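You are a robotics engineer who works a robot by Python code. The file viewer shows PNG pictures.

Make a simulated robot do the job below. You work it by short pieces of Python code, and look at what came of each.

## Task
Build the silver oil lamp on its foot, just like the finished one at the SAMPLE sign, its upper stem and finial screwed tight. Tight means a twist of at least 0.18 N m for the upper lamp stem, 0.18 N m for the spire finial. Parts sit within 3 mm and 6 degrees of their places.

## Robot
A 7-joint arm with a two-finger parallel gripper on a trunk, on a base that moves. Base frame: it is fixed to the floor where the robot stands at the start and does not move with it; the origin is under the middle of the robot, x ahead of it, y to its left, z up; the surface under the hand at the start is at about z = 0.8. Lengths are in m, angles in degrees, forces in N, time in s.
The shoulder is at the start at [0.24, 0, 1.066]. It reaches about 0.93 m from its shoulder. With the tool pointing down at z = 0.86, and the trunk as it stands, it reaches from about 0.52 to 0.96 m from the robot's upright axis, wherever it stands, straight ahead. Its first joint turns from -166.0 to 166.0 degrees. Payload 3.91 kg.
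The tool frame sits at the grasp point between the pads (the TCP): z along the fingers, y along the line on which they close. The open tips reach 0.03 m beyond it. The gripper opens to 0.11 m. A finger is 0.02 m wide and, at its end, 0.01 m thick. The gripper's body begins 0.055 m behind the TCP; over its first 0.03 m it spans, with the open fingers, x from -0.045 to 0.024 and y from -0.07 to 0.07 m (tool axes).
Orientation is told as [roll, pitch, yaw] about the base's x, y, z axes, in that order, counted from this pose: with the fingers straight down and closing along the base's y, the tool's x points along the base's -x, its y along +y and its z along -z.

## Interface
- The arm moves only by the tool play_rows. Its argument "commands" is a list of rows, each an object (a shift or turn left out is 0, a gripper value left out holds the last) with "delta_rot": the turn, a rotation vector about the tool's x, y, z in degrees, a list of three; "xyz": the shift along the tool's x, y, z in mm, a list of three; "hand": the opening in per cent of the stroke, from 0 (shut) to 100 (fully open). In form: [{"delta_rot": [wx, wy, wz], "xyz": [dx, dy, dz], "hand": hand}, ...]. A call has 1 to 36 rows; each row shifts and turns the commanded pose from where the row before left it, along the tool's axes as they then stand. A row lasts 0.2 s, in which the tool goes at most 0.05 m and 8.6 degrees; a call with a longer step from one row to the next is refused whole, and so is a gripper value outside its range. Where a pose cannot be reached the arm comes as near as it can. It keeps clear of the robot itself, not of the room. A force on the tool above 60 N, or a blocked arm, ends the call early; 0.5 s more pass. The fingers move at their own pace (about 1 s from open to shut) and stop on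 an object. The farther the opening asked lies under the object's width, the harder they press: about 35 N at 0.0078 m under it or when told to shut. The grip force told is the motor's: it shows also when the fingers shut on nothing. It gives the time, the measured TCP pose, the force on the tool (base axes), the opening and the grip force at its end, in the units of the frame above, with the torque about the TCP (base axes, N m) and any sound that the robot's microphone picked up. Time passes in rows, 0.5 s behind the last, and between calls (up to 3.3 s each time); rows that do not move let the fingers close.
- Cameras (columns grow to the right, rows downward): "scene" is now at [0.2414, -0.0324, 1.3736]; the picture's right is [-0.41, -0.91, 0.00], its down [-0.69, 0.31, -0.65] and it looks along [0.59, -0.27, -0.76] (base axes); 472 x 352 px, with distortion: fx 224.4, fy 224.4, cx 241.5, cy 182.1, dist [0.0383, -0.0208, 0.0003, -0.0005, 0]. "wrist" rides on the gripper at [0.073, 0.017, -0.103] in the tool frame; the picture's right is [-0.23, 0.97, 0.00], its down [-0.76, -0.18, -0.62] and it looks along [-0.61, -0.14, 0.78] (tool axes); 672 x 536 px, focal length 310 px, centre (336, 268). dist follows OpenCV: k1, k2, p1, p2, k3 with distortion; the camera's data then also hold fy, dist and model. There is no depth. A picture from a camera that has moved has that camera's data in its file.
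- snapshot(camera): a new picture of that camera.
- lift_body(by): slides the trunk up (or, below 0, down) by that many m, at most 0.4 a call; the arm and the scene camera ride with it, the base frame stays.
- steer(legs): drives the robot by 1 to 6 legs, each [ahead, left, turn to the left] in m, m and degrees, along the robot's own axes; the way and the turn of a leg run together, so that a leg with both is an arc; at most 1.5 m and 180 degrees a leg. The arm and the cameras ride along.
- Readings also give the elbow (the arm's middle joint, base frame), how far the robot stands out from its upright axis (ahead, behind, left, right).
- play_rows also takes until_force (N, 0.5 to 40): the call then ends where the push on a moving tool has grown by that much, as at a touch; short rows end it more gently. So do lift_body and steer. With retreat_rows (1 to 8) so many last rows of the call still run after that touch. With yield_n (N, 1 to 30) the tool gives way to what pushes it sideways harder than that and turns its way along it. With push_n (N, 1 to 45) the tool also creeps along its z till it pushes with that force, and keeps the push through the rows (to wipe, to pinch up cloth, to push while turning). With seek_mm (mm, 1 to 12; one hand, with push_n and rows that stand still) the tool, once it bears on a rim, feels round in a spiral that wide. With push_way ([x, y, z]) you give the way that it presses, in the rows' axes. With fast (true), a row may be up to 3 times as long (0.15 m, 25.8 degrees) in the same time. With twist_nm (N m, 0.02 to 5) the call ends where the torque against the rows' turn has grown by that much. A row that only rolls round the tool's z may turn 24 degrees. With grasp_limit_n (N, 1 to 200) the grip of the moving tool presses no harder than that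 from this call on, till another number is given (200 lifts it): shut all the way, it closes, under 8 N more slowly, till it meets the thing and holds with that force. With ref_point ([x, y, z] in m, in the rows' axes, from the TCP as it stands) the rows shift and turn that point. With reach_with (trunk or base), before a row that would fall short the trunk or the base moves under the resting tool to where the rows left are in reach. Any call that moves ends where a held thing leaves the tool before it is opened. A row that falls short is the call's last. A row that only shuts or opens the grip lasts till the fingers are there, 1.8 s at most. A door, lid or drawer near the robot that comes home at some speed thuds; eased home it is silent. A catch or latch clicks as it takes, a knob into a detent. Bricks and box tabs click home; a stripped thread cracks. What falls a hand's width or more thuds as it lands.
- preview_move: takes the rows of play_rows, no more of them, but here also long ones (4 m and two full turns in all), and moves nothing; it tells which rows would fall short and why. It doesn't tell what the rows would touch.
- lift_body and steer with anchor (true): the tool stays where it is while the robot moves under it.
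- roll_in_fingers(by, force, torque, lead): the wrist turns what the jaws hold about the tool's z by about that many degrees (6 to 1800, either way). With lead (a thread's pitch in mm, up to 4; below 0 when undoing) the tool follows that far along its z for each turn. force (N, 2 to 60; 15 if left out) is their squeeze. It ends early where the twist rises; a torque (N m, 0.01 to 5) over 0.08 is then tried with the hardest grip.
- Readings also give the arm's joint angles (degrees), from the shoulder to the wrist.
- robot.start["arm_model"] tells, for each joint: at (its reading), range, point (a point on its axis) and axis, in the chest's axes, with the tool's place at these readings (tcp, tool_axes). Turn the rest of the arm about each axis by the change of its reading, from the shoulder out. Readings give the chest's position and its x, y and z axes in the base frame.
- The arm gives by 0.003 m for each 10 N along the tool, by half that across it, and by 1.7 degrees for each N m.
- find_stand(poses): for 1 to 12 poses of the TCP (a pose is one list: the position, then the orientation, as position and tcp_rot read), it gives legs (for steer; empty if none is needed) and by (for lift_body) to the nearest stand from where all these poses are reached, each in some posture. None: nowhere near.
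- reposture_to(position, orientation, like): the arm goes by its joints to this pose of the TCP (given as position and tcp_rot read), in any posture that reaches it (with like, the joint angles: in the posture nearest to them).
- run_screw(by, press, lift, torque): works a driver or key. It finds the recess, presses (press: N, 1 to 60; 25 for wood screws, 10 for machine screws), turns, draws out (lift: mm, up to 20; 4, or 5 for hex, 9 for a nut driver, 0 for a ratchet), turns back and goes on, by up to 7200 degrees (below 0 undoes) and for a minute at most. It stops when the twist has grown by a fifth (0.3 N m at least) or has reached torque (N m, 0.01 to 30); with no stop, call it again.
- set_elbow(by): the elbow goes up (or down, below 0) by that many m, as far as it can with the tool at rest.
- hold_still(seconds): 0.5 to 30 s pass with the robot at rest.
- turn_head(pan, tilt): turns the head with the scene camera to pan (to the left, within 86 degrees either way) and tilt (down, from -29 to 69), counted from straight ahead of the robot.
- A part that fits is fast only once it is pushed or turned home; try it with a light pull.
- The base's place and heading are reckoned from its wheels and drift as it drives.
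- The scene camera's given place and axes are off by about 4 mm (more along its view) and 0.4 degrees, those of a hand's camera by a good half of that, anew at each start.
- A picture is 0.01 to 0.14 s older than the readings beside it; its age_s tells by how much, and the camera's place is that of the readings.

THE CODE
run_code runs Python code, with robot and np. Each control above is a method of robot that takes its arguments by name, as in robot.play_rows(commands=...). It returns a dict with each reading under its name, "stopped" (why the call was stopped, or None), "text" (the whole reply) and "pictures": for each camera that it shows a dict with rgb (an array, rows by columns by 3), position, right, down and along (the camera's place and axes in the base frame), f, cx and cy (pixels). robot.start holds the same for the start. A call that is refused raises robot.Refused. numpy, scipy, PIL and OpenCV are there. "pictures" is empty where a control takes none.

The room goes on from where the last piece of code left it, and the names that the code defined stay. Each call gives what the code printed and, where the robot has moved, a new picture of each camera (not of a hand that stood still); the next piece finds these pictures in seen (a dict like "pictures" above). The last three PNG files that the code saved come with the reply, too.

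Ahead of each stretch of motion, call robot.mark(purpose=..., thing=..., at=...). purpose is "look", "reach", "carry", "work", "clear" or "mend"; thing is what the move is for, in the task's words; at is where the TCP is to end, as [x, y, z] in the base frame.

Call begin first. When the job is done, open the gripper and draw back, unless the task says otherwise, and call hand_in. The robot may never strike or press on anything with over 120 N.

Request:
begin()

```text
The code runs in /workdir/runs/start0.
time_s: 0.0
position: [0.6133, 0.1854, 1.0807]
tcp_rot: [0.0, 0.0, -0.1]
wrist_force: [0.1, -0.2, 0.0]
ft_torque: [-0.01, 0.0, 0.0]
finger_gap: 0.1102
grip_force: 0.1
joint angles: [-84.4, 105.0, 66.2, 109.9, 67.0, 106.1, 148.0]
elbow: [0.3044, 0.3387, 1.1738]
trunk travel left (down, up): [-0.581, 0.101]
robot x, y, heading: [0.0013, -0.0002, 0.0]
stands out: [0.663, 0.34, 0.411, 0.34]
chest position: [0.1401, -0.0, 1.067]
chest axes: [[1.0, 0.0, 0.0], [0.0, 1.0, 0.0], [0.0, 0.0, 1.0]]
head pan, tilt: [-24.3, 49.3]
at 0 s; pictures: scene, wrist
```

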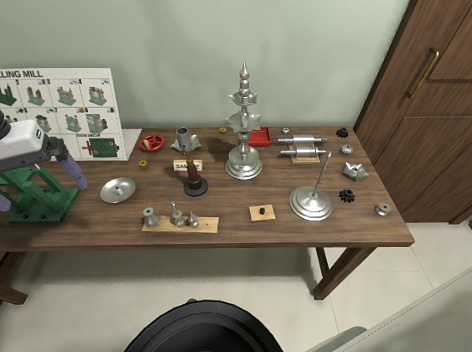

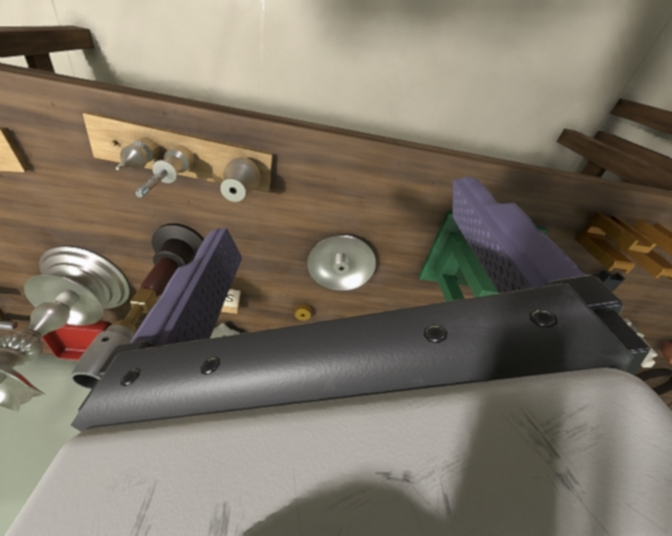

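```python
import numpy as np, cv2
from PIL import Image
print(robot.start.keys())
print(robot.start['text'])
print(robot.start['arm_model'])
P=robot.start['pictures']
for k,v in P.items():
    print(k,{a:b for a,b in v.items() if a!='rgb'})
def save(img,name,box=None,s=3):
    im=Image.fromarray(img)
    if box: im=im.crop(box)
    im=im.resize((int(im.width*s),int(im.height*s)),Image.LANCZOS)
    im.save(name)
save(P['scene']['rgb'],'a.png',(80,40,420,260),4)
save(P['wrist']['rgb'],'b.png',(0,80,400,420),3)
```

```text
dict_keys(['stopped', 'text', 'time_s', 'position', 'tcp_rot', 'wrist_force', 'ft_torque', 'finger_gap', 'grip_force', 'joint angles', 'elbow', 'trunk travel left (down, up)', 'robot x, y, heading', 'stands out', 'chest position', 'chest axes', 'head pan, tilt', 'pictures', 'arm_model'])
time_s: 0.0
position: [0.6133, 0.1854, 1.0807]
tcp_rot: [0.0, 0.0, -0.1]
wrist_force: [0.1, -0.2, 0.0]
ft_torque: [-0.01, 0.0, 0.0]
finger_gap: 0.1102
grip_force: 0.1
joint angles: [-84.4, 105.0, 66.2, 109.9, 67.0, 106.1, 148.0]
elbow: [0.3044, 0.3387, 1.1738]
trunk travel left (down, up): [-0.581, 0.101]
robot x, y, heading: [0.0013, -0.0002, 0.0]
stands out: [0.663, 0.34, 0.411, 0.34]
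chest position: [0.1401, -0.0, 1.067]
chest axes: [[1.0, 0.0, 0.0], [0.0, 1.0, 0.0], [0.0, 0.0, 1.0]]
head pan, tilt: [-24.3, 49.3]
{'at': [-84.4, 104.97, 66.21, 109.93, 66.97, 106.13, 147.99], 'range': [[-164.0, 164.0], [-66.0, 124.0], [-147.0, 147.0], [2.0, 147.0], [-164.0, 164.0], [-115.0, 115.0], [-172.0, 172.0]], 'point': [[0.1, 0.0, 0.1], [0.1, 0.0, 0.0], [0.1102, 0.1038, 0.0279], [0.1657, 0.3393, 0.1068], [0.2735, 0.3102, 0.1521], [0.4729, 0.1855, 0.2202], [0.4729, 0.1855, 0.1502]], 'axis': [[0.0, 0.0, -1.0], [0.9952, -0.0977, 0.0], [0.0943, 0.9614, 0.2584], [0.4246, 0.1959, -0.8839], [0.8144, -0.5093, 0.2783], [0.5302, 0.8479, 0.0001], [0.0006, -0.0003, -1.0]], 'slides': [False, False, False, False, False, False, False], 'tcp': [0.473, 0.1855, 0.0152], 'tool_axes': [[-1.0, 0.0001, -0.0006], [0.0001, 1.0, -0.0003], [0.0006, -0.0003, -1.0]]}
scene {'position': array([ 0.2414, -0.0324,  1.3736]), 'right': array([-0.4122, -0.9111,  0.    ]), 'down': array([-0.6909,  0.3126, -0.6518]), 'along': array([ 0.5939, -0.2687, -0.7584]), 'f': 224.4, 'cx': 241.5, 'cy': 182.1, 'fy': 224.4, 'dist': array([ 0.0383, -0.0208,  0.0003, -0.0005,  0.    ]), 'model': 'radial', 'age_s': 0.048}
wrist {'position': array([0.5409, 0.2032, 1.1849]), 'right': array([ 2.275e-01,  9.738e-01, -7.000e-04]), 'down': array([ 0.762 , -0.1775,  0.6227]), 'along': array([ 0.6062, -0.1422, -0.7825]), 'f': 309.6, 'cx': 336.0, 'cy': 268.0, 'age_s': 0.05}
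at 0 s; pictures: a.png, b.png
```

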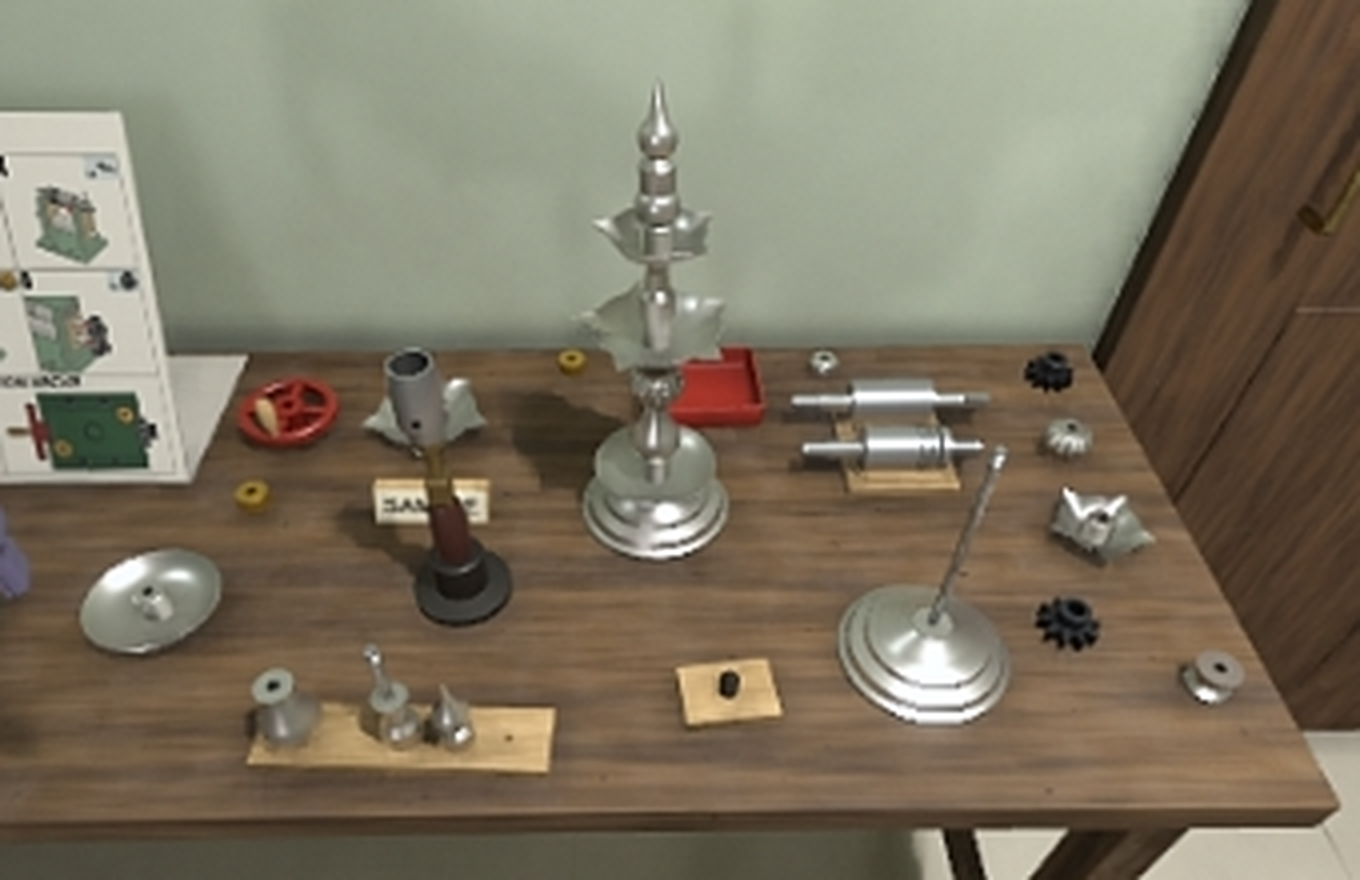

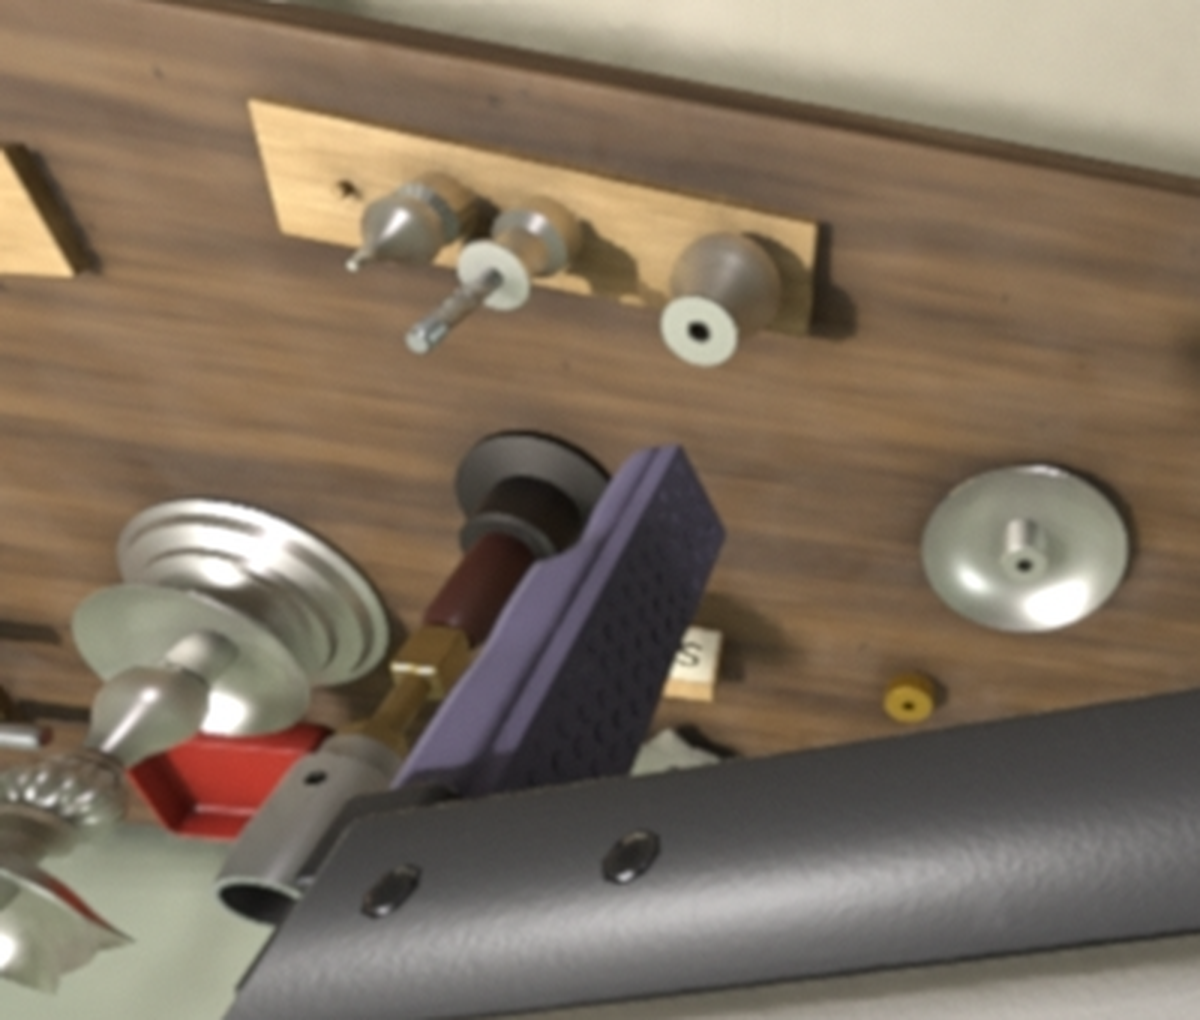

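```python
def ray(c,u,v):
    if 'dist' in c:
        K=np.array([[c['f'],0,c['cx']],[0,c.get('fy',c['f']),c['cy']],[0,0,1.]])
        x,y=cv2.undistortPoints(np.array([[[u,v]]],float),K,np.array(c['dist'],float))[0,0]
    else:
        x=(u-c['cx'])/c['f'];y=(v-c['cy'])/c['f']
    d=np.array(c['along'])+x*np.array(c['right'])+y*np.array(c['down'])
    return np.array(c['position']),d/np.linalg.norm(d)
def onz(c,u,v,z):
    o,d=ray(c,u,v); return o+d*(z-o[2])/d[2]
def proj(c,p):
    p=np.atleast_2d(p)-np.array(c['position'])
    Rm=np.array([c['right'],c['down'],c['along']])
    q=p@Rm.T
    x=q[:,0]/q[:,2];y=q[:,1]/q[:,2]
    if 'dist' in c:
        k1,k2,p1,p2,k3=c['dist'];r2=x*x+y*y;f=1+k1*r2+k2*r2**2+k3*r2**3
        x,y=x*f+2*p1*x*y+p2*(r2+2*x*x),y*f+p1*(r2+2*y*y)+2*p2*x*y
    return np.stack([c['cx']+c['f']*x,c['cy']+c.get('fy',c['f'])*y],1)
def tri(obs):
    A=np.zeros((3,3));b=np.zeros(3)
    for c,u,v in obs:
        o,d=ray(c,u,v);M=np.eye(3)-np.outer(d,d);A+=M;b+=M@o
    p=np.linalg.solve(A,b)
    return p,[np.round(proj(c,p)[0]-[u,v],1) for c,u,v in obs]
np.set_printoptions(precision=4,suppress=True)
S0=P['scene'];W0=P['wrist']
def sa(x,y): return (80+x/4-0.5,40+y/4-0.5)
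def wb(x,y): return (x/3-0.5,80+y/3-0.5)
print('dish hub',tri([(S0,*sa(148,591)),(W0,*wb(1024,565))]))
print('vase top',tri([(S0,*sa(273,685)),(W0,*wb(699,331))]))
print('stem tip',tri([(S0,*sa(372,652)),(W0,*wb(418,340))]))
print('finial tip',tri([(S0,*sa(443,685)),(W0,*wb(352,265))]))
print('board hole',tri([(S0,*sa(508,738)),(W0,*wb(347,188))]))
print('yellow',tri([(S0,*sa(251,490)),(W0,*wb(908,705))]))
for n,(x,y) in dict(foot=(925,660),sample=(655,510),spool=(1210,685),smallstar=(1100,535),ribbed=(1067,440),bead=(823,365),bigstar=(425,425),torch=(463,590),peg=(730,695)).items():
    print(n,onz(S0,*sa(x,y),0.805))
ims=[robot.snapshot(camera='scene')['pictures']['scene']['rgb'].astype(float) for i in range(8)]
m=np.mean(ims,0).astype(np.uint8)
save(m,'a.png',(205,50,295,190),8)
save(m,'b.png',(270,115,410,235),8)
```

```text
dish hub (array([0.8317, 0.143 , 0.8089]), [array([ 0.1, -0.5]), array([ 0.2, -1. ])])
vase top (array([0.6565, 0.0579, 0.86  ]), [array([ 0.1, -0.5]), array([ 0.3, -1.2])])
stem tip (array([ 0.622 , -0.0112,  0.904 ]), [array([ 0.1, -0.9]), array([ 0.6, -2.5])])
finial tip (array([ 0.6041, -0.046 ,  0.8669]), [array([ 0.1, -0.5]), array([ 0.3, -1.3])])
board hole (array([ 0.5888, -0.0786,  0.8005]), [array([ 0.2, -0.9]), array([ 0.5, -2.1])])
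yellow (array([0.9239, 0.0516, 0.8038]), [array([-0. , -0.4]), array([ 0.1, -0.8])])
foot [ 0.5166 -0.3901  0.805 ]
sample [ 0.7484 -0.2686  0.805 ]
spool [ 0.4115 -0.5691  0.805 ]
smallstar [ 0.5634 -0.6037  0.805 ]
ribbed [ 0.6715 -0.6624  0.805 ]
bead [ 0.8676 -0.5147  0.805 ]
bigstar [ 0.9444 -0.1139  0.805 ]
torch [ 0.7298 -0.0872  0.805 ]
peg [ 0.5499 -0.2391  0.805 ]
at 0 s; pictures: a.png, b.png
```

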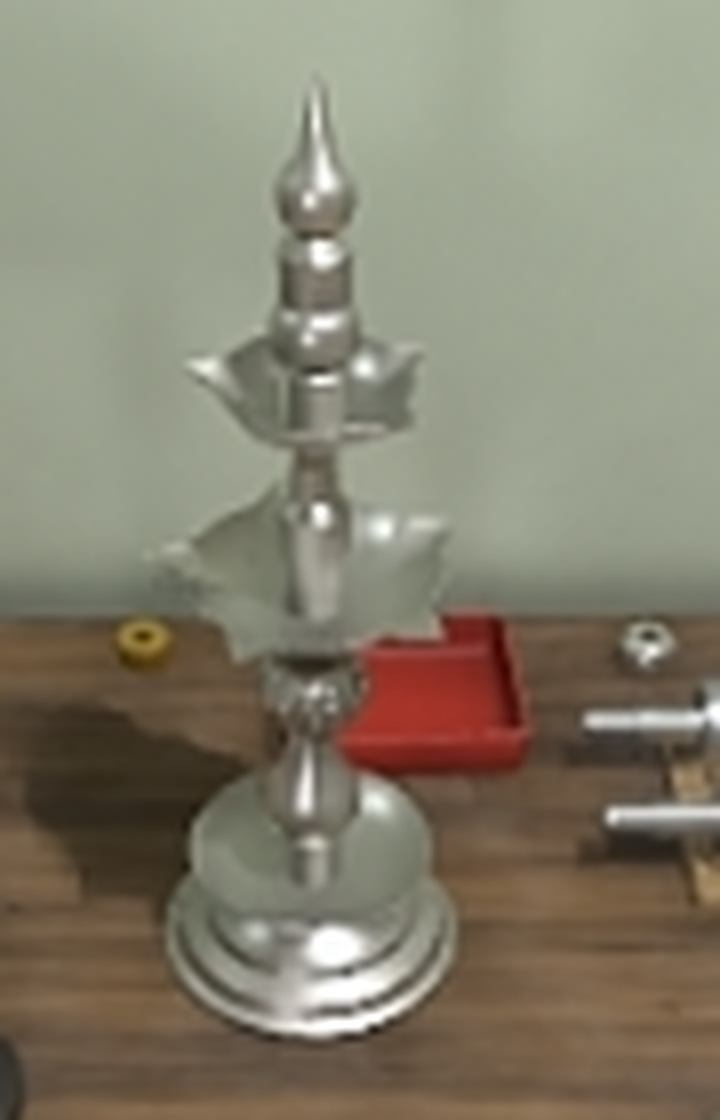

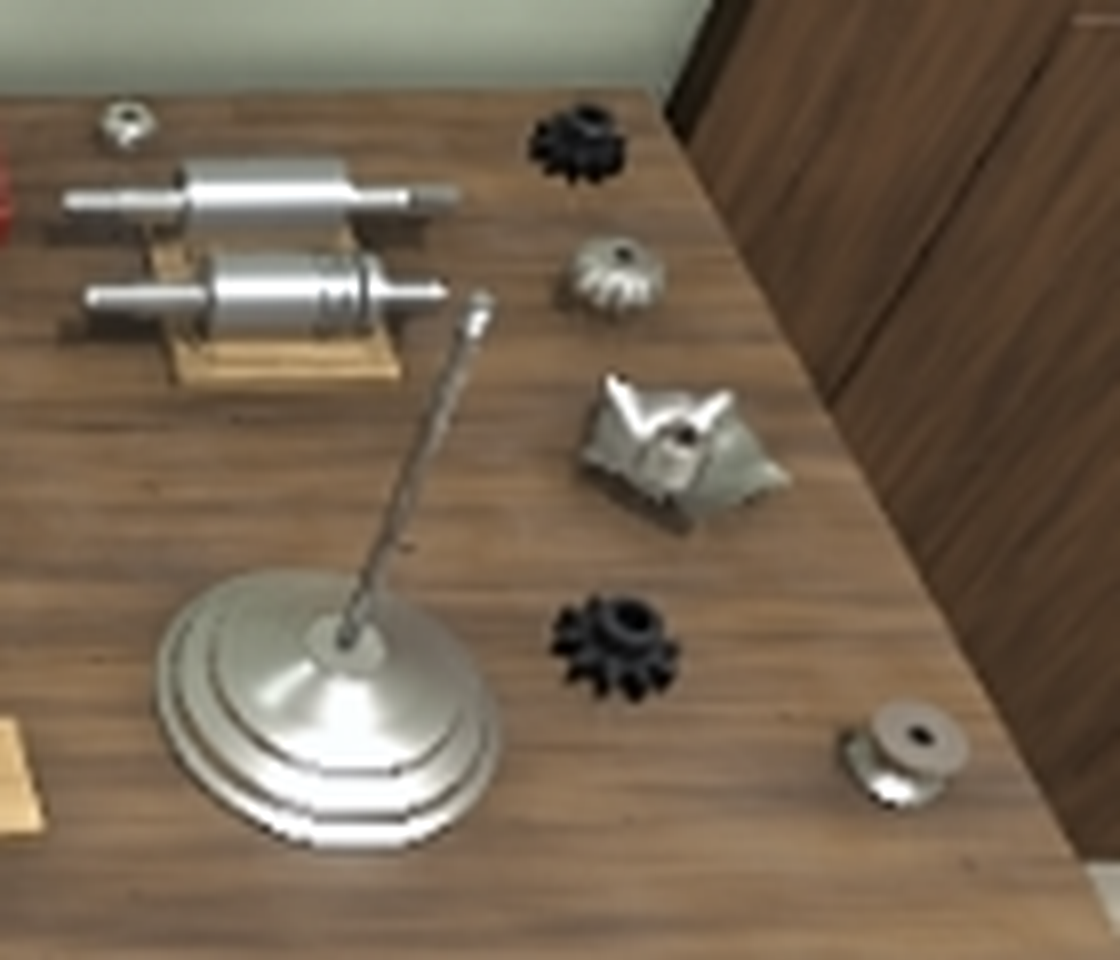

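```python
def snap(cam,n=6):
    rs=[robot.snapshot(camera=cam)['pictures'][cam] for i in range(n)]
    c=dict(rs[-1]); c['rgb']=np.clip(np.mean([r['rgb'].astype(float) for r in rs],0)+.5,0,255).astype(np.uint8)
    return c
W0a=snap('wrist');S0a=snap('scene')
r=robot.snapshot(camera='wrist');print(r['text'])
save(W0a['rgb'],'a.png',(0,230,160,430),6)
save(W0a['rgb'],'b.png',(100,120,390,300),5)
for n,(x,y) in dict(fl=(0,825),fr=(1337,806),br=(1088,347),bl=(250,352)).items():
    print(n,onz(S0,*sa(x,y),0.79))
```

```text
taken
fl [0.6721 0.2566 0.79  ]
fr [ 0.3067 -0.5847  0.79  ]
br [ 0.7923 -0.8026  0.79  ]
bl [1.1557 0.0222 0.79  ]
at 0 s; pictures: a.png, b.png
```

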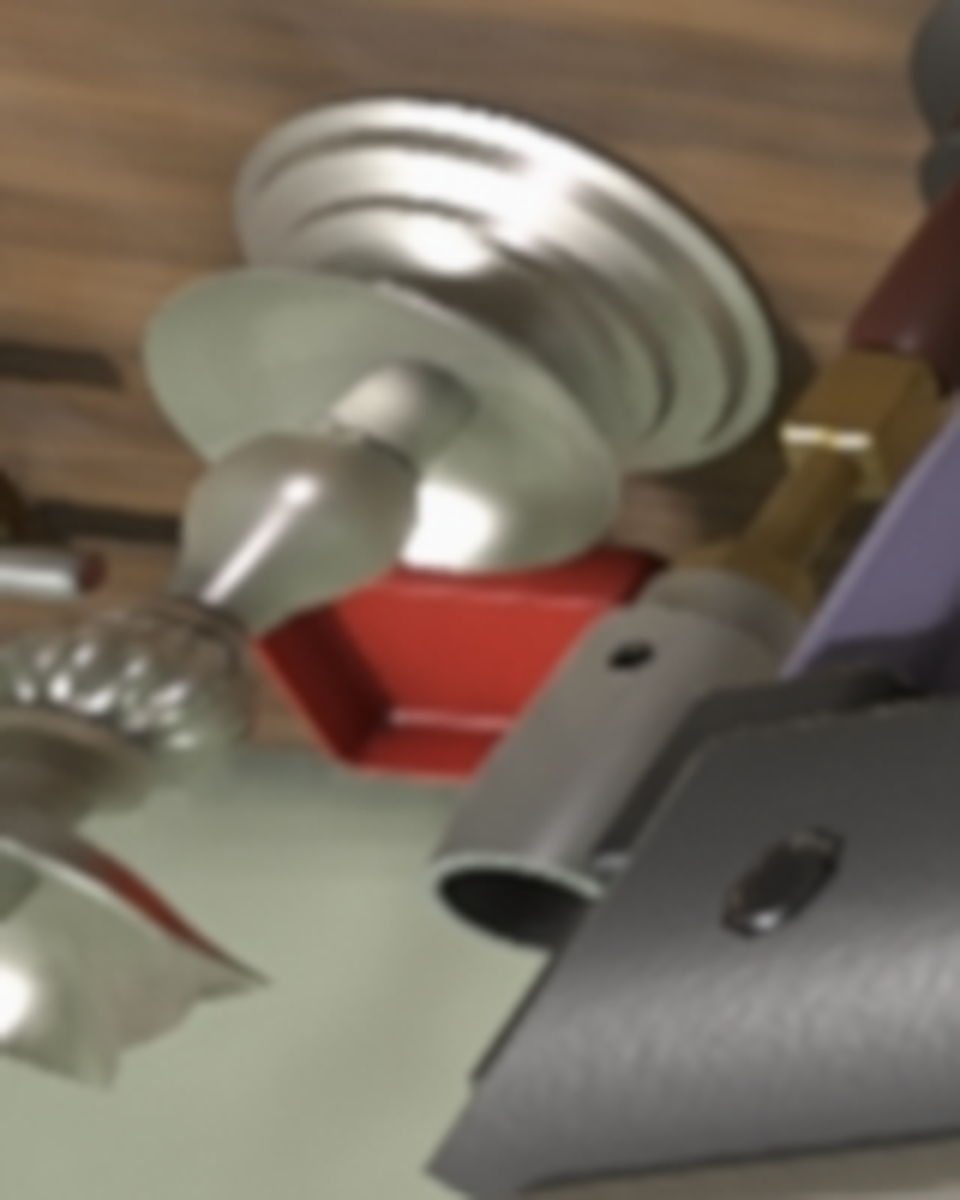

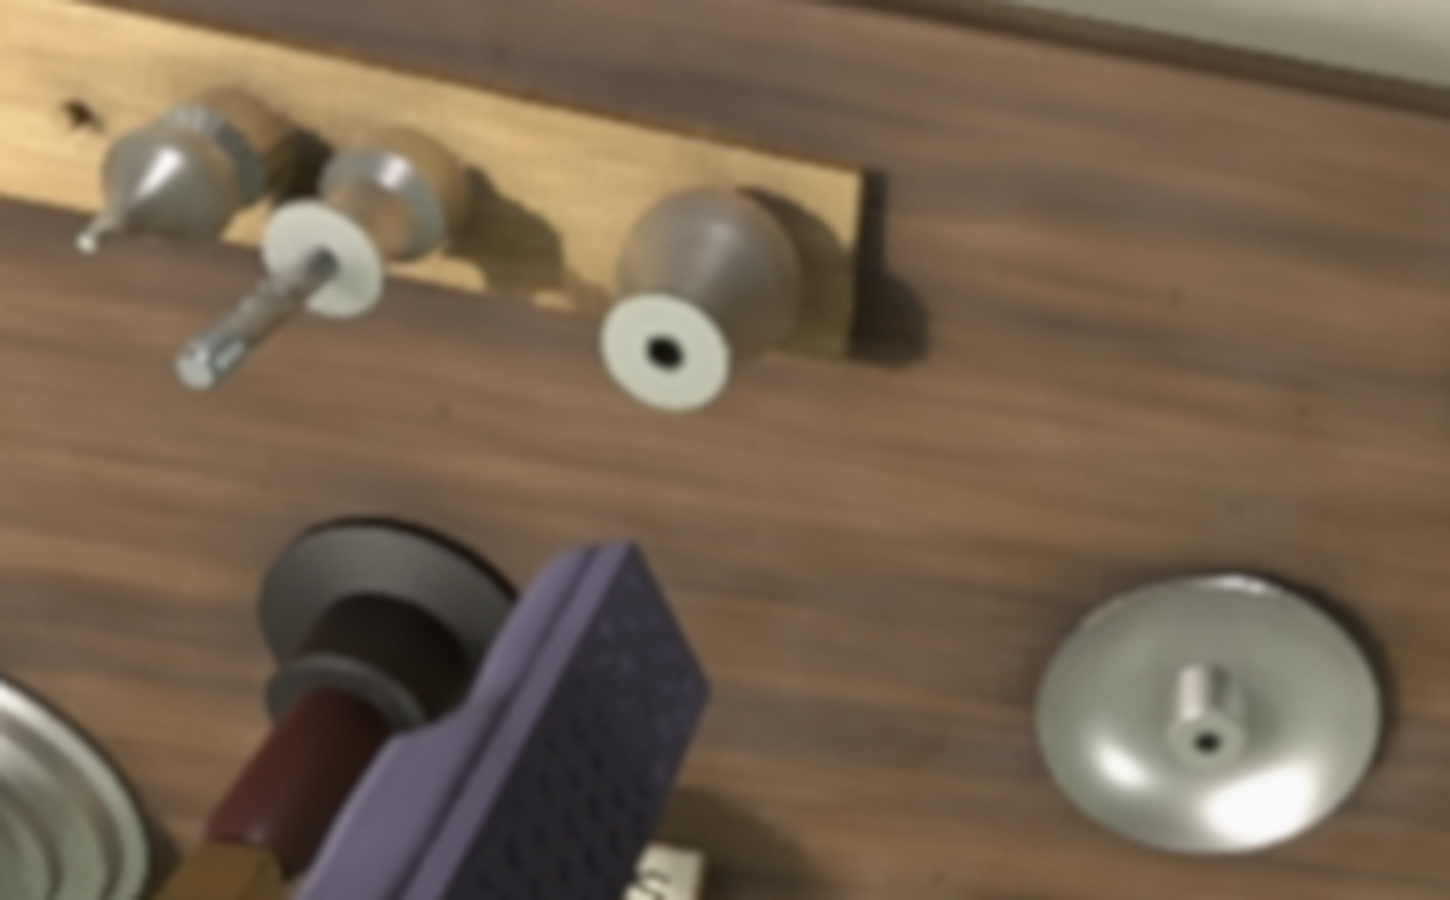

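```python
robot.mark(purpose="look",thing="lamp parts on the left of the table",at=[0.6133,0.1854,1.0807])
r=robot.turn_head(pan=15,tilt=42);print(r['text'])
S1=snap('scene')
save(S1['rgb'],'a.png',None,3)
```

```text
time_s: 1.5
position: [0.6133, 0.1854, 1.0807]
tcp_rot: [0.0, 0.0, -0.1]
wrist_force: [0.1, 0.1, 0.1]
ft_torque: [-0.02, 0.02, -0.02]
finger_gap: 0.1102
grip_force: 0.0
joint angles: [-84.4, 105.0, 66.2, 109.9, 67.0, 106.1, 148.0]
elbow: [0.3044, 0.3387, 1.1738]
trunk travel left (down, up): [-0.581, 0.101]
robot x, y, heading: [0.0013, -0.0002, 0.0]
stands out: [0.663, 0.34, 0.411, 0.34]
chest position: [0.1401, -0.0, 1.067]
chest axes: [[1.0, 0.0, 0.0], [0.0, 1.0, 0.0], [0.0, 0.0, 1.0]]
head pan, tilt: [14.9, 42.1]
at 1 s; pictures: scene, wrist, a.png
```

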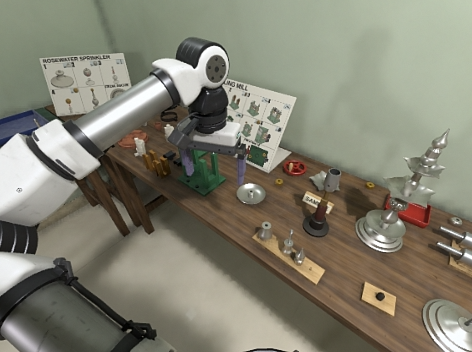

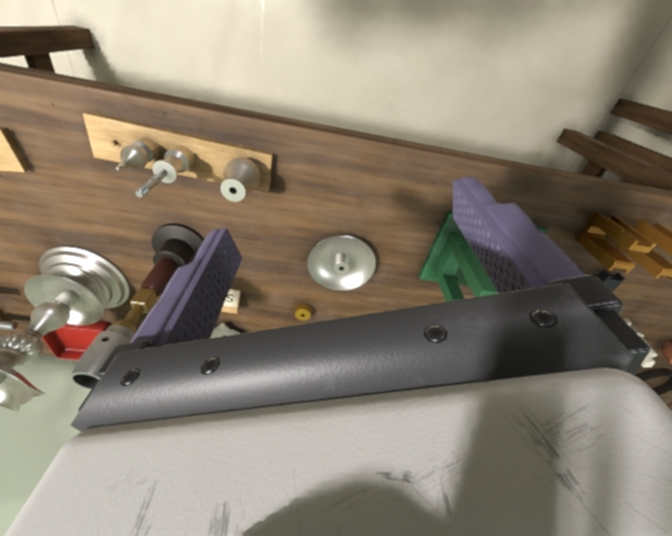

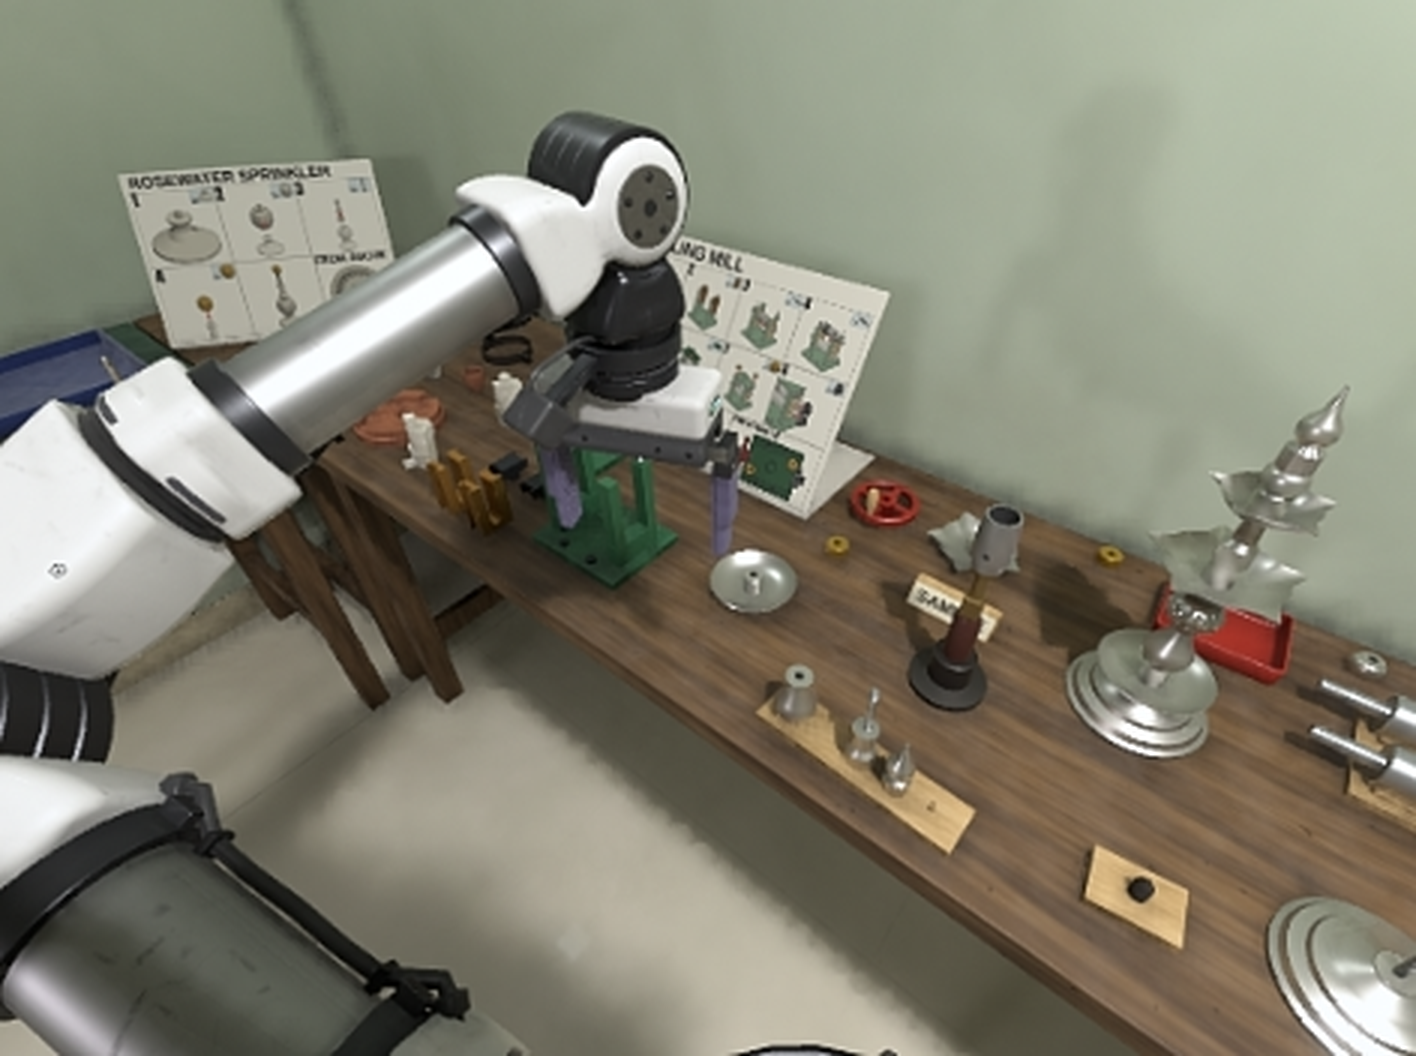

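```python
from scipy.spatial.transform import Rotation as Rot, Slerp
from scipy.optimize import least_squares
def s1(x,y): return (x/3-.5,y/3-.5)
def wa(x,y): return (x/6-.5,230+y/6-.5)
def sa8(x,y): return (205+x/8-.5,50+y/8-.5)
def sb8(x,y): return (270+x/8-.5,115+y/8-.5)
print('torch top',tri([(S0,*sa(409,361)),(W0,*wa(520,900))]))
print('sample vase bulb',tri([(S0,*sa8(313,795)),(W0,*wa(305,520))]))
print('sample dish centre',tri([(S0,*sa8(312,845)),(W0,*wa(383,420))]))
def circ(c,pts,z):
    Q=np.array([onz(c,*p,z)[:2] for p in pts])
    f=least_squares(lambda x:np.linalg.norm(Q-x[:2],axis=1)-x[2],[*Q.mean(0),.03])
    return f.x,np.abs(f.fun).max()
for z in (0.785,0.79,0.795):
    print(z,'sample foot',circ(S0,[sa8(*p) for p in [(166,935),(200,1000),(310,1035),(420,1000),(457,930),(185,880),(438,880)]],z),
      'foot',circ(S0,[sb8(*p) for p in [(158,680),(200,775),(350,848),(460,810),(498,730),(450,630),(190,610)]],z))
def height_on_axis(c,u,v,xy):
    o,d=ray(c,u,v); t=np.dot(np.array(xy)-o[:2],d[:2])/np.dot(d[:2],d[:2]); return o+t*d
for n,p in dict(tip=(317,75),onion=(316,200),fin_bot=(316,300),bead=(315,335),sb_rim=(312,385),bb_rim=(312,570),rib=(314,690),vase=(313,795),dish=(312,845)).items():
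    print(n,height_on_axis(S0,*sa8(*p),(0.765,-0.277)))
for n,p in dict(tip=(481,298),base=(346,642)).items():
    print(n,height_on_axis(S0,*sb8(*p),(0.53,-0.403)))
print('green',[onz(S1,*s1(*p),0.79) for p in [(620,582),(677,538),(536,538)]],tri([(S1,*s1(620,582)),(W0,420,277)]))
print('sign board',[onz(S0,*sa(*p),0.785) for p in [(188,482),(248,356)]])
save(S1['rgb'],'a.png',(150,25,270,200),6)
```

```text
torch top (array([ 0.7472, -0.0909,  1.019 ]), [array([-0.1, -0.3]), array([ 0.1, -0.8])])
sample vase bulb (array([ 0.7715, -0.2797,  0.8719]), [array([-0.1, -1.1]), array([ 0.5, -2.7])])
sample dish centre (array([ 0.7687, -0.2785,  0.8433]), [array([-0. , -0.5]), array([ 0.2, -1.2])])
0.785 sample foot (array([ 0.7742, -0.2811,  0.0673]), np.float64(0.0007000711780815738)) foot (array([ 0.5349, -0.4072,  0.0666]), np.float64(0.0016190596643043953))
0.79 sample foot (array([ 0.7696, -0.279 ,  0.0667]), np.float64(0.000694124259973089)) foot (array([ 0.5324, -0.404 ,  0.066 ]), np.float64(0.0016053061833354587))
0.795 sample foot (array([ 0.7651, -0.2769,  0.0661]), np.float64(0.0006881773424144422)) foot (array([ 0.5299, -0.4008,  0.0655]), np.float64(0.0015915527038600497))
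tip [ 0.7653 -0.2764  1.1545]
onion [ 0.7653 -0.2764  1.118 ]
fin_bot [ 0.7652 -0.2767  1.0858]
bead [ 0.7653 -0.2764  1.0739]
sb_rim [ 0.7656 -0.2756  1.0562]
bb_rim [ 0.7654 -0.2761  0.9828]
rib [ 0.7649 -0.2771  0.9275]
vase [ 0.7649 -0.2771  0.8729]
dish [ 0.765  -0.2769  0.8446]
tip [ 0.5323 -0.4012  1.0026]
base [ 0.5319 -0.4015  0.8297]
green [array([0.7913, 0.3022, 0.79  ]), array([0.8886, 0.2595, 0.79  ]), array([0.8402, 0.4408, 0.79  ])] (array([0.6911, 0.2342, 0.9592]), [array([  3.1, -13.7]), array([ -8.1, -46.1])])
sign board [array([0.979, 0.106, 0.785]), array([1.1571, 0.0258, 0.785 ])]
at 1 s; pictures: a.png
```

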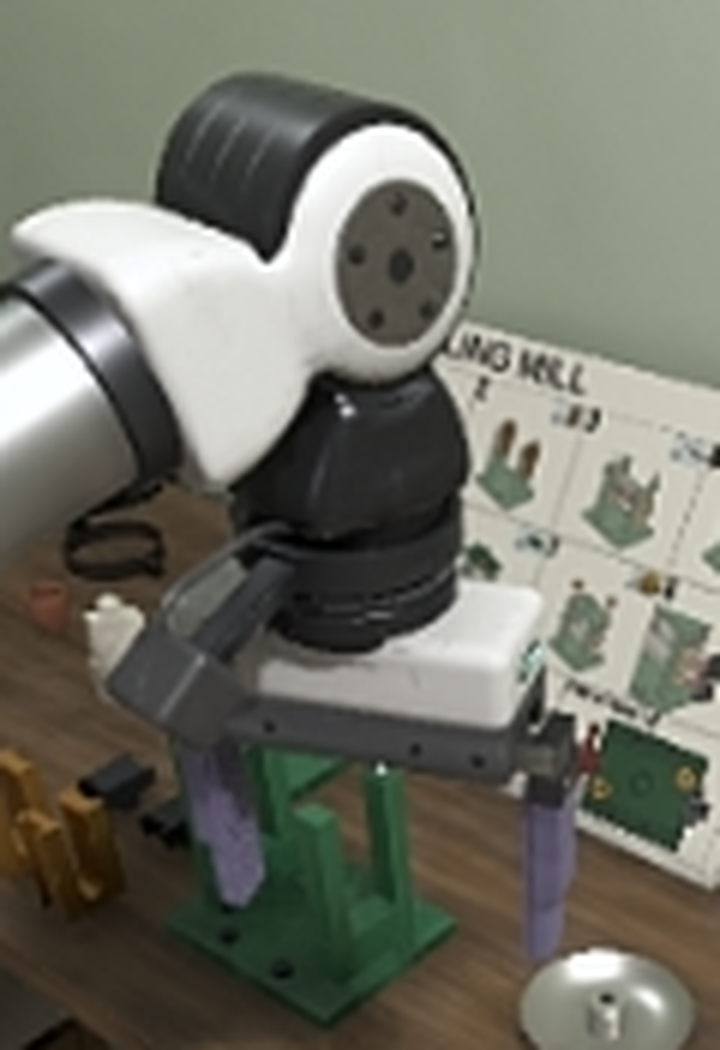

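```python
AM=robot.start['arm_model']
Q0=np.array(AM['at']);PT=np.array(AM['point']);AX=np.array(AM['axis']);AX/=np.linalg.norm(AX,axis=1)[:,None];RG=np.array(AM['range'])
R0=np.diag([-1.,1,-1])
def rpy2R(r): return Rot.from_euler('xyz',r,degrees=True).as_matrix()@R0
def R2rpy(R): return Rot.from_matrix(R@R0).as_euler('xyz',degrees=True)
def ori(psi,th):
    p,t=np.radians([psi,th])
    z=np.array([np.sin(t)*np.cos(p),np.sin(t)*np.sin(p),-np.cos(t)]);x=np.array([np.cos(t)*np.cos(p),np.cos(t)*np.sin(p),np.sin(t)])
    return np.stack([x,np.cross(z,x),z],1)
def fk(q,chest):
    cp,cR=chest
    R=cR.copy();t=np.array(cp,float);pts=[];axs=[]
    for i in range(7):
        p=R@PT[i]+t;a=R@AX[i];pts.append(p);axs.append(a)
        D=Rot.from_rotvec(a*np.radians(q[i]-Q0[i])).as_matrix()
        R=D@R;t=D@(t-p)+p
    return R@np.array(AM['tcp'])+t,R@np.array(AM['tool_axes']).T,np.array(pts),np.array(axs)
def ik(q,p,R,chest,it=30):
    q=np.array(q,float)
    for k in range(it):
        pp,RR,pts,axs=fk(q,chest)
        e=np.r_[p-pp,0.3*Rot.from_matrix(R@RR.T).as_rotvec()]
        if np.linalg.norm(e)<1e-4:break
        J=np.r_[np.cross(axs,pp-pts).T,0.3*axs.T]
        m=np.minimum(q-RG[:,0],RG[:,1]-q);w=np.clip(m/15,0.02,1)
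        dq=w*(J.T@np.linalg.solve((J*w)@J.T+1e-5*np.eye(6),e))
        dq*=min(1,0.3/np.abs(dq).max())
        q=np.clip(q+np.degrees(dq),RG[:,0],RG[:,1])
    return q,np.linalg.norm(e)
ST={}
def upd(r):
    ST['r']=r;ST['p']=np.array(r['position']);ST['R']=rpy2R(r['tcp_rot']);ST['q']=np.array(r['joint angles'])
    ST['chest']=(np.array(r['chest position']),np.array(r['chest axes']).T)
    return r
upd(r)
def brief(r):
    known=set(robot.start.keys())
    print({k:r[k] for k in ['stopped','time_s','position','tcp_rot','wrist_force','ft_torque','finger_gap','grip_force','joint angles','elbow','chest position']},{k:v for k,v in r.items() if k not in known})
from scipy.interpolate import PchipInterpolator
def mkpath(wps,vmax=0.04,wmax=7.5,ease=2.0,p0=None,Rs=None):
    """smooth path through waypoints [(p,R),...] -> list of (p,R), one per row"""
    ps=np.array([ST['p'] if p0 is None else p0]+[np.array(w[0],float) for w in wps]);Rl=[ST['R'] if Rs is None else Rs]+[w[1] for w in wps]
    d=[max(np.linalg.norm(ps[i+1]-ps[i])/vmax,np.degrees(Rot.from_matrix(Rl[i].T@Rl[i+1]).magnitude())/wmax,1e-3) for i in range(len(wps))]
    s=np.r_[0,np.cumsum(d)];f=PchipInterpolator(s,ps)
    qs=Rot.from_matrix(Rl).as_quat()
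    for i in range(1,len(qs)):
        if qs[i]@qs[i-1]<0: qs[i]*=-1
    g=PchipInterpolator(s,qs)
    ss=np.linspace(0,s[-1],600);pp=f(ss);rr=Rot.from_quat(g(ss))
    ds=np.maximum(np.linalg.norm(np.diff(pp,axis=0),axis=1)/vmax,np.degrees((rr[:-1].inv()*rr[1:]).magnitude())/wmax)+1e-9
    L=np.r_[0,np.cumsum(ds)];mid=(L[1:]+L[:-1])/2
    v=np.clip(np.sqrt(np.minimum(mid,L[-1]-mid)/max(ease/2,1e-6)),0.2,1)
    T=np.r_[0,np.cumsum(ds/v)];n=max(1,int(np.ceil(T[-1])))
    sk=np.interp(np.linspace(0,T[-1],n+1)[1:],T,ss)
    return [(f(x),Rot.from_quat(g(x)).as_matrix()) for x in sk]
def torows(path,hand=None,p0=None,Rs=None):
    p=ST['p'] if p0 is None else p0;R=ST['R'] if Rs is None else Rs;rows=[]
    for i,(pn,Rn) in enumerate(path):
        row={'xyz':[float(x) for x in R.T@(pn-p)*1000],'delta_rot':[float(x) for x in Rot.from_matrix(R.T@Rn).as_rotvec(degrees=True)]}
        if hand is not None:
            h=hand.get(i) if isinstance(hand,dict) else hand
            if h is not None: row['hand']=float(h)
        rows.append(row);p,R=pn,Rn
    return rows
TZ=0.785
# upright cylinders: x,y,r,ztop
OBS={'sample':(0.771,-0.280,0.02,1.16),'sample_sb':(0.771,-0.280,0.045,1.065),'sample_bb':(0.771,-0.280,0.068,0.99),'torch':(0.747,-0.091,0.022,1.025),
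     'rod':(0.533,-0.403,0.005,1.005),'foot':(0.533,-0.403,0.067,0.81),'stem':(0.622,-0.011,0.014,0.906),'finial':(0.604,-0.046,0.014,0.87),'vase':(0.6565,0.058,0.02,0.862),
     'green':(0.865,0.35,0.075,0.94),'card1':(1.0,0.11,0.03,1.10),'card2':(1.03,0.18,0.04,1.10),'card3':(1.06,0.25,0.04,1.10)}
def dcyl(p,o):
    dr=np.hypot(p[:,0]-o[0],p[:,1]-o[1])-o[2];dz=p[:,2]-o[3]
    return np.where((dr>0)&(dz>0),np.hypot(dr,dz),np.maximum(dr,dz))
def spheres(q,chest,gap=0.06):
    p,R,pts,axs=fk(q,chest);S=[]
    for t in np.linspace(0,1,8): S.append(('upper',pts[1]+(pts[3]-pts[1])*t,0.075))
    for t in np.linspace(0,1,4): S.append(('elbow',pts[3]+(pts[4]-pts[3])*t,0.07))
    for t in np.linspace(0,1,8): S.append(('fore',pts[4]+(pts[5]-pts[4])*t,0.045))
    S.append(('wrist',pts[5],0.06))
    for z in (-.17,-.14,-.11): S.append(('wrist',p+R@[0,0,z],0.045))
    for y in np.linspace(-.06,.06,7):
        for x in (-.03,.009): S.append(('body',p+R@[x,y,-.072],0.021))
    S.append(('cam',p+R@[.081,.019,-.113],0.03))
    for s in (-1,1):
        for z in np.linspace(-.05,.02,6): S.append(('finger',p+R@[0,s*(gap/2+.006),z],0.012))
    return S
def check(path,q=None,chest=None,skip=(),gap=0.06,verbose=True):
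    q=ST['q'] if q is None else q;chest=ST['chest'] if chest is None else chest;best={};emax=0
    for i,(p,R) in enumerate(path):
        q,e=ik(q,p,R,chest);emax=max(e,emax);S=spheres(q,chest,gap);C=np.array([s[1] for s in S]);rad=np.array([s[2] for s in S])
        for n,o in OBS.items():
            if n in skip: continue
            d=dcyl(C,o)-rad;j=d.argmin()
            if n not in best or d[j]<best[n][0]: best[n]=(round(float(d[j]),3),S[j][0],i)
    if verbose: print('rows',len(path),'ikerr %.4f'%emax,'q',np.round(q),'elbow',fk(q,chest)[2][3],sorted([(v,k) for k,v in best.items()])[:4])
    return q
def grasp_tcp(pt,R,dz=0.02): return np.array(pt)-R[:,2]*dz
TH=52
Rd=ori(-5,TH);pd=grasp_tcp([0.832,0.143,0.805],Rd)
for mid in (90,-90):
    path=mkpath([([0.68,0.175,1.03],ori(mid,15)),(pd+[-.03,0,.08],Rd)])
    q=check(path)
    print(robot.preview_move(commands=torows(path))['text'])
```

```text
rows 28 ikerr 0.6486 q [-35. 124. 147. 140. 164.  -2. 172.] elbow [0.5102 0.1632 1.2438] [((-0.031, 'body', 24), 'vase'), ((-0.029, 'wrist', 22), 'stem'), ((-0.021, 'cam', 26), 'finial'), ((0.034, 'finger', 24), 'torch')]
would fall short: row 6, 7, 8, 9, 10, 11, 12, 13, 14, 15, 16, 17, 18, 19, 20, 21, 22, 23, 24, 25, 26, 27, 28 (row 6: joint 6, 7 at its end (1 is at the shoulder); short by 0.005 m and 7.0 degrees; another posture of the arm reaches the last pose; with reach_with the robot looks for a place from which the rows are in reach)
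rows 27 ikerr 0.0001 q [-81. 100. 103. 120. 134.  36. -63.] elbow [0.3323 0.3451 1.1243] [((0.048, 'body', 26), 'vase'), ((0.09, 'body', 24), 'green'), ((0.098, 'body', 26), 'stem'), ((0.138, 'body', 26), 'torch')]
every row is in reach
at 1 s; pictures: scene, wrist
```

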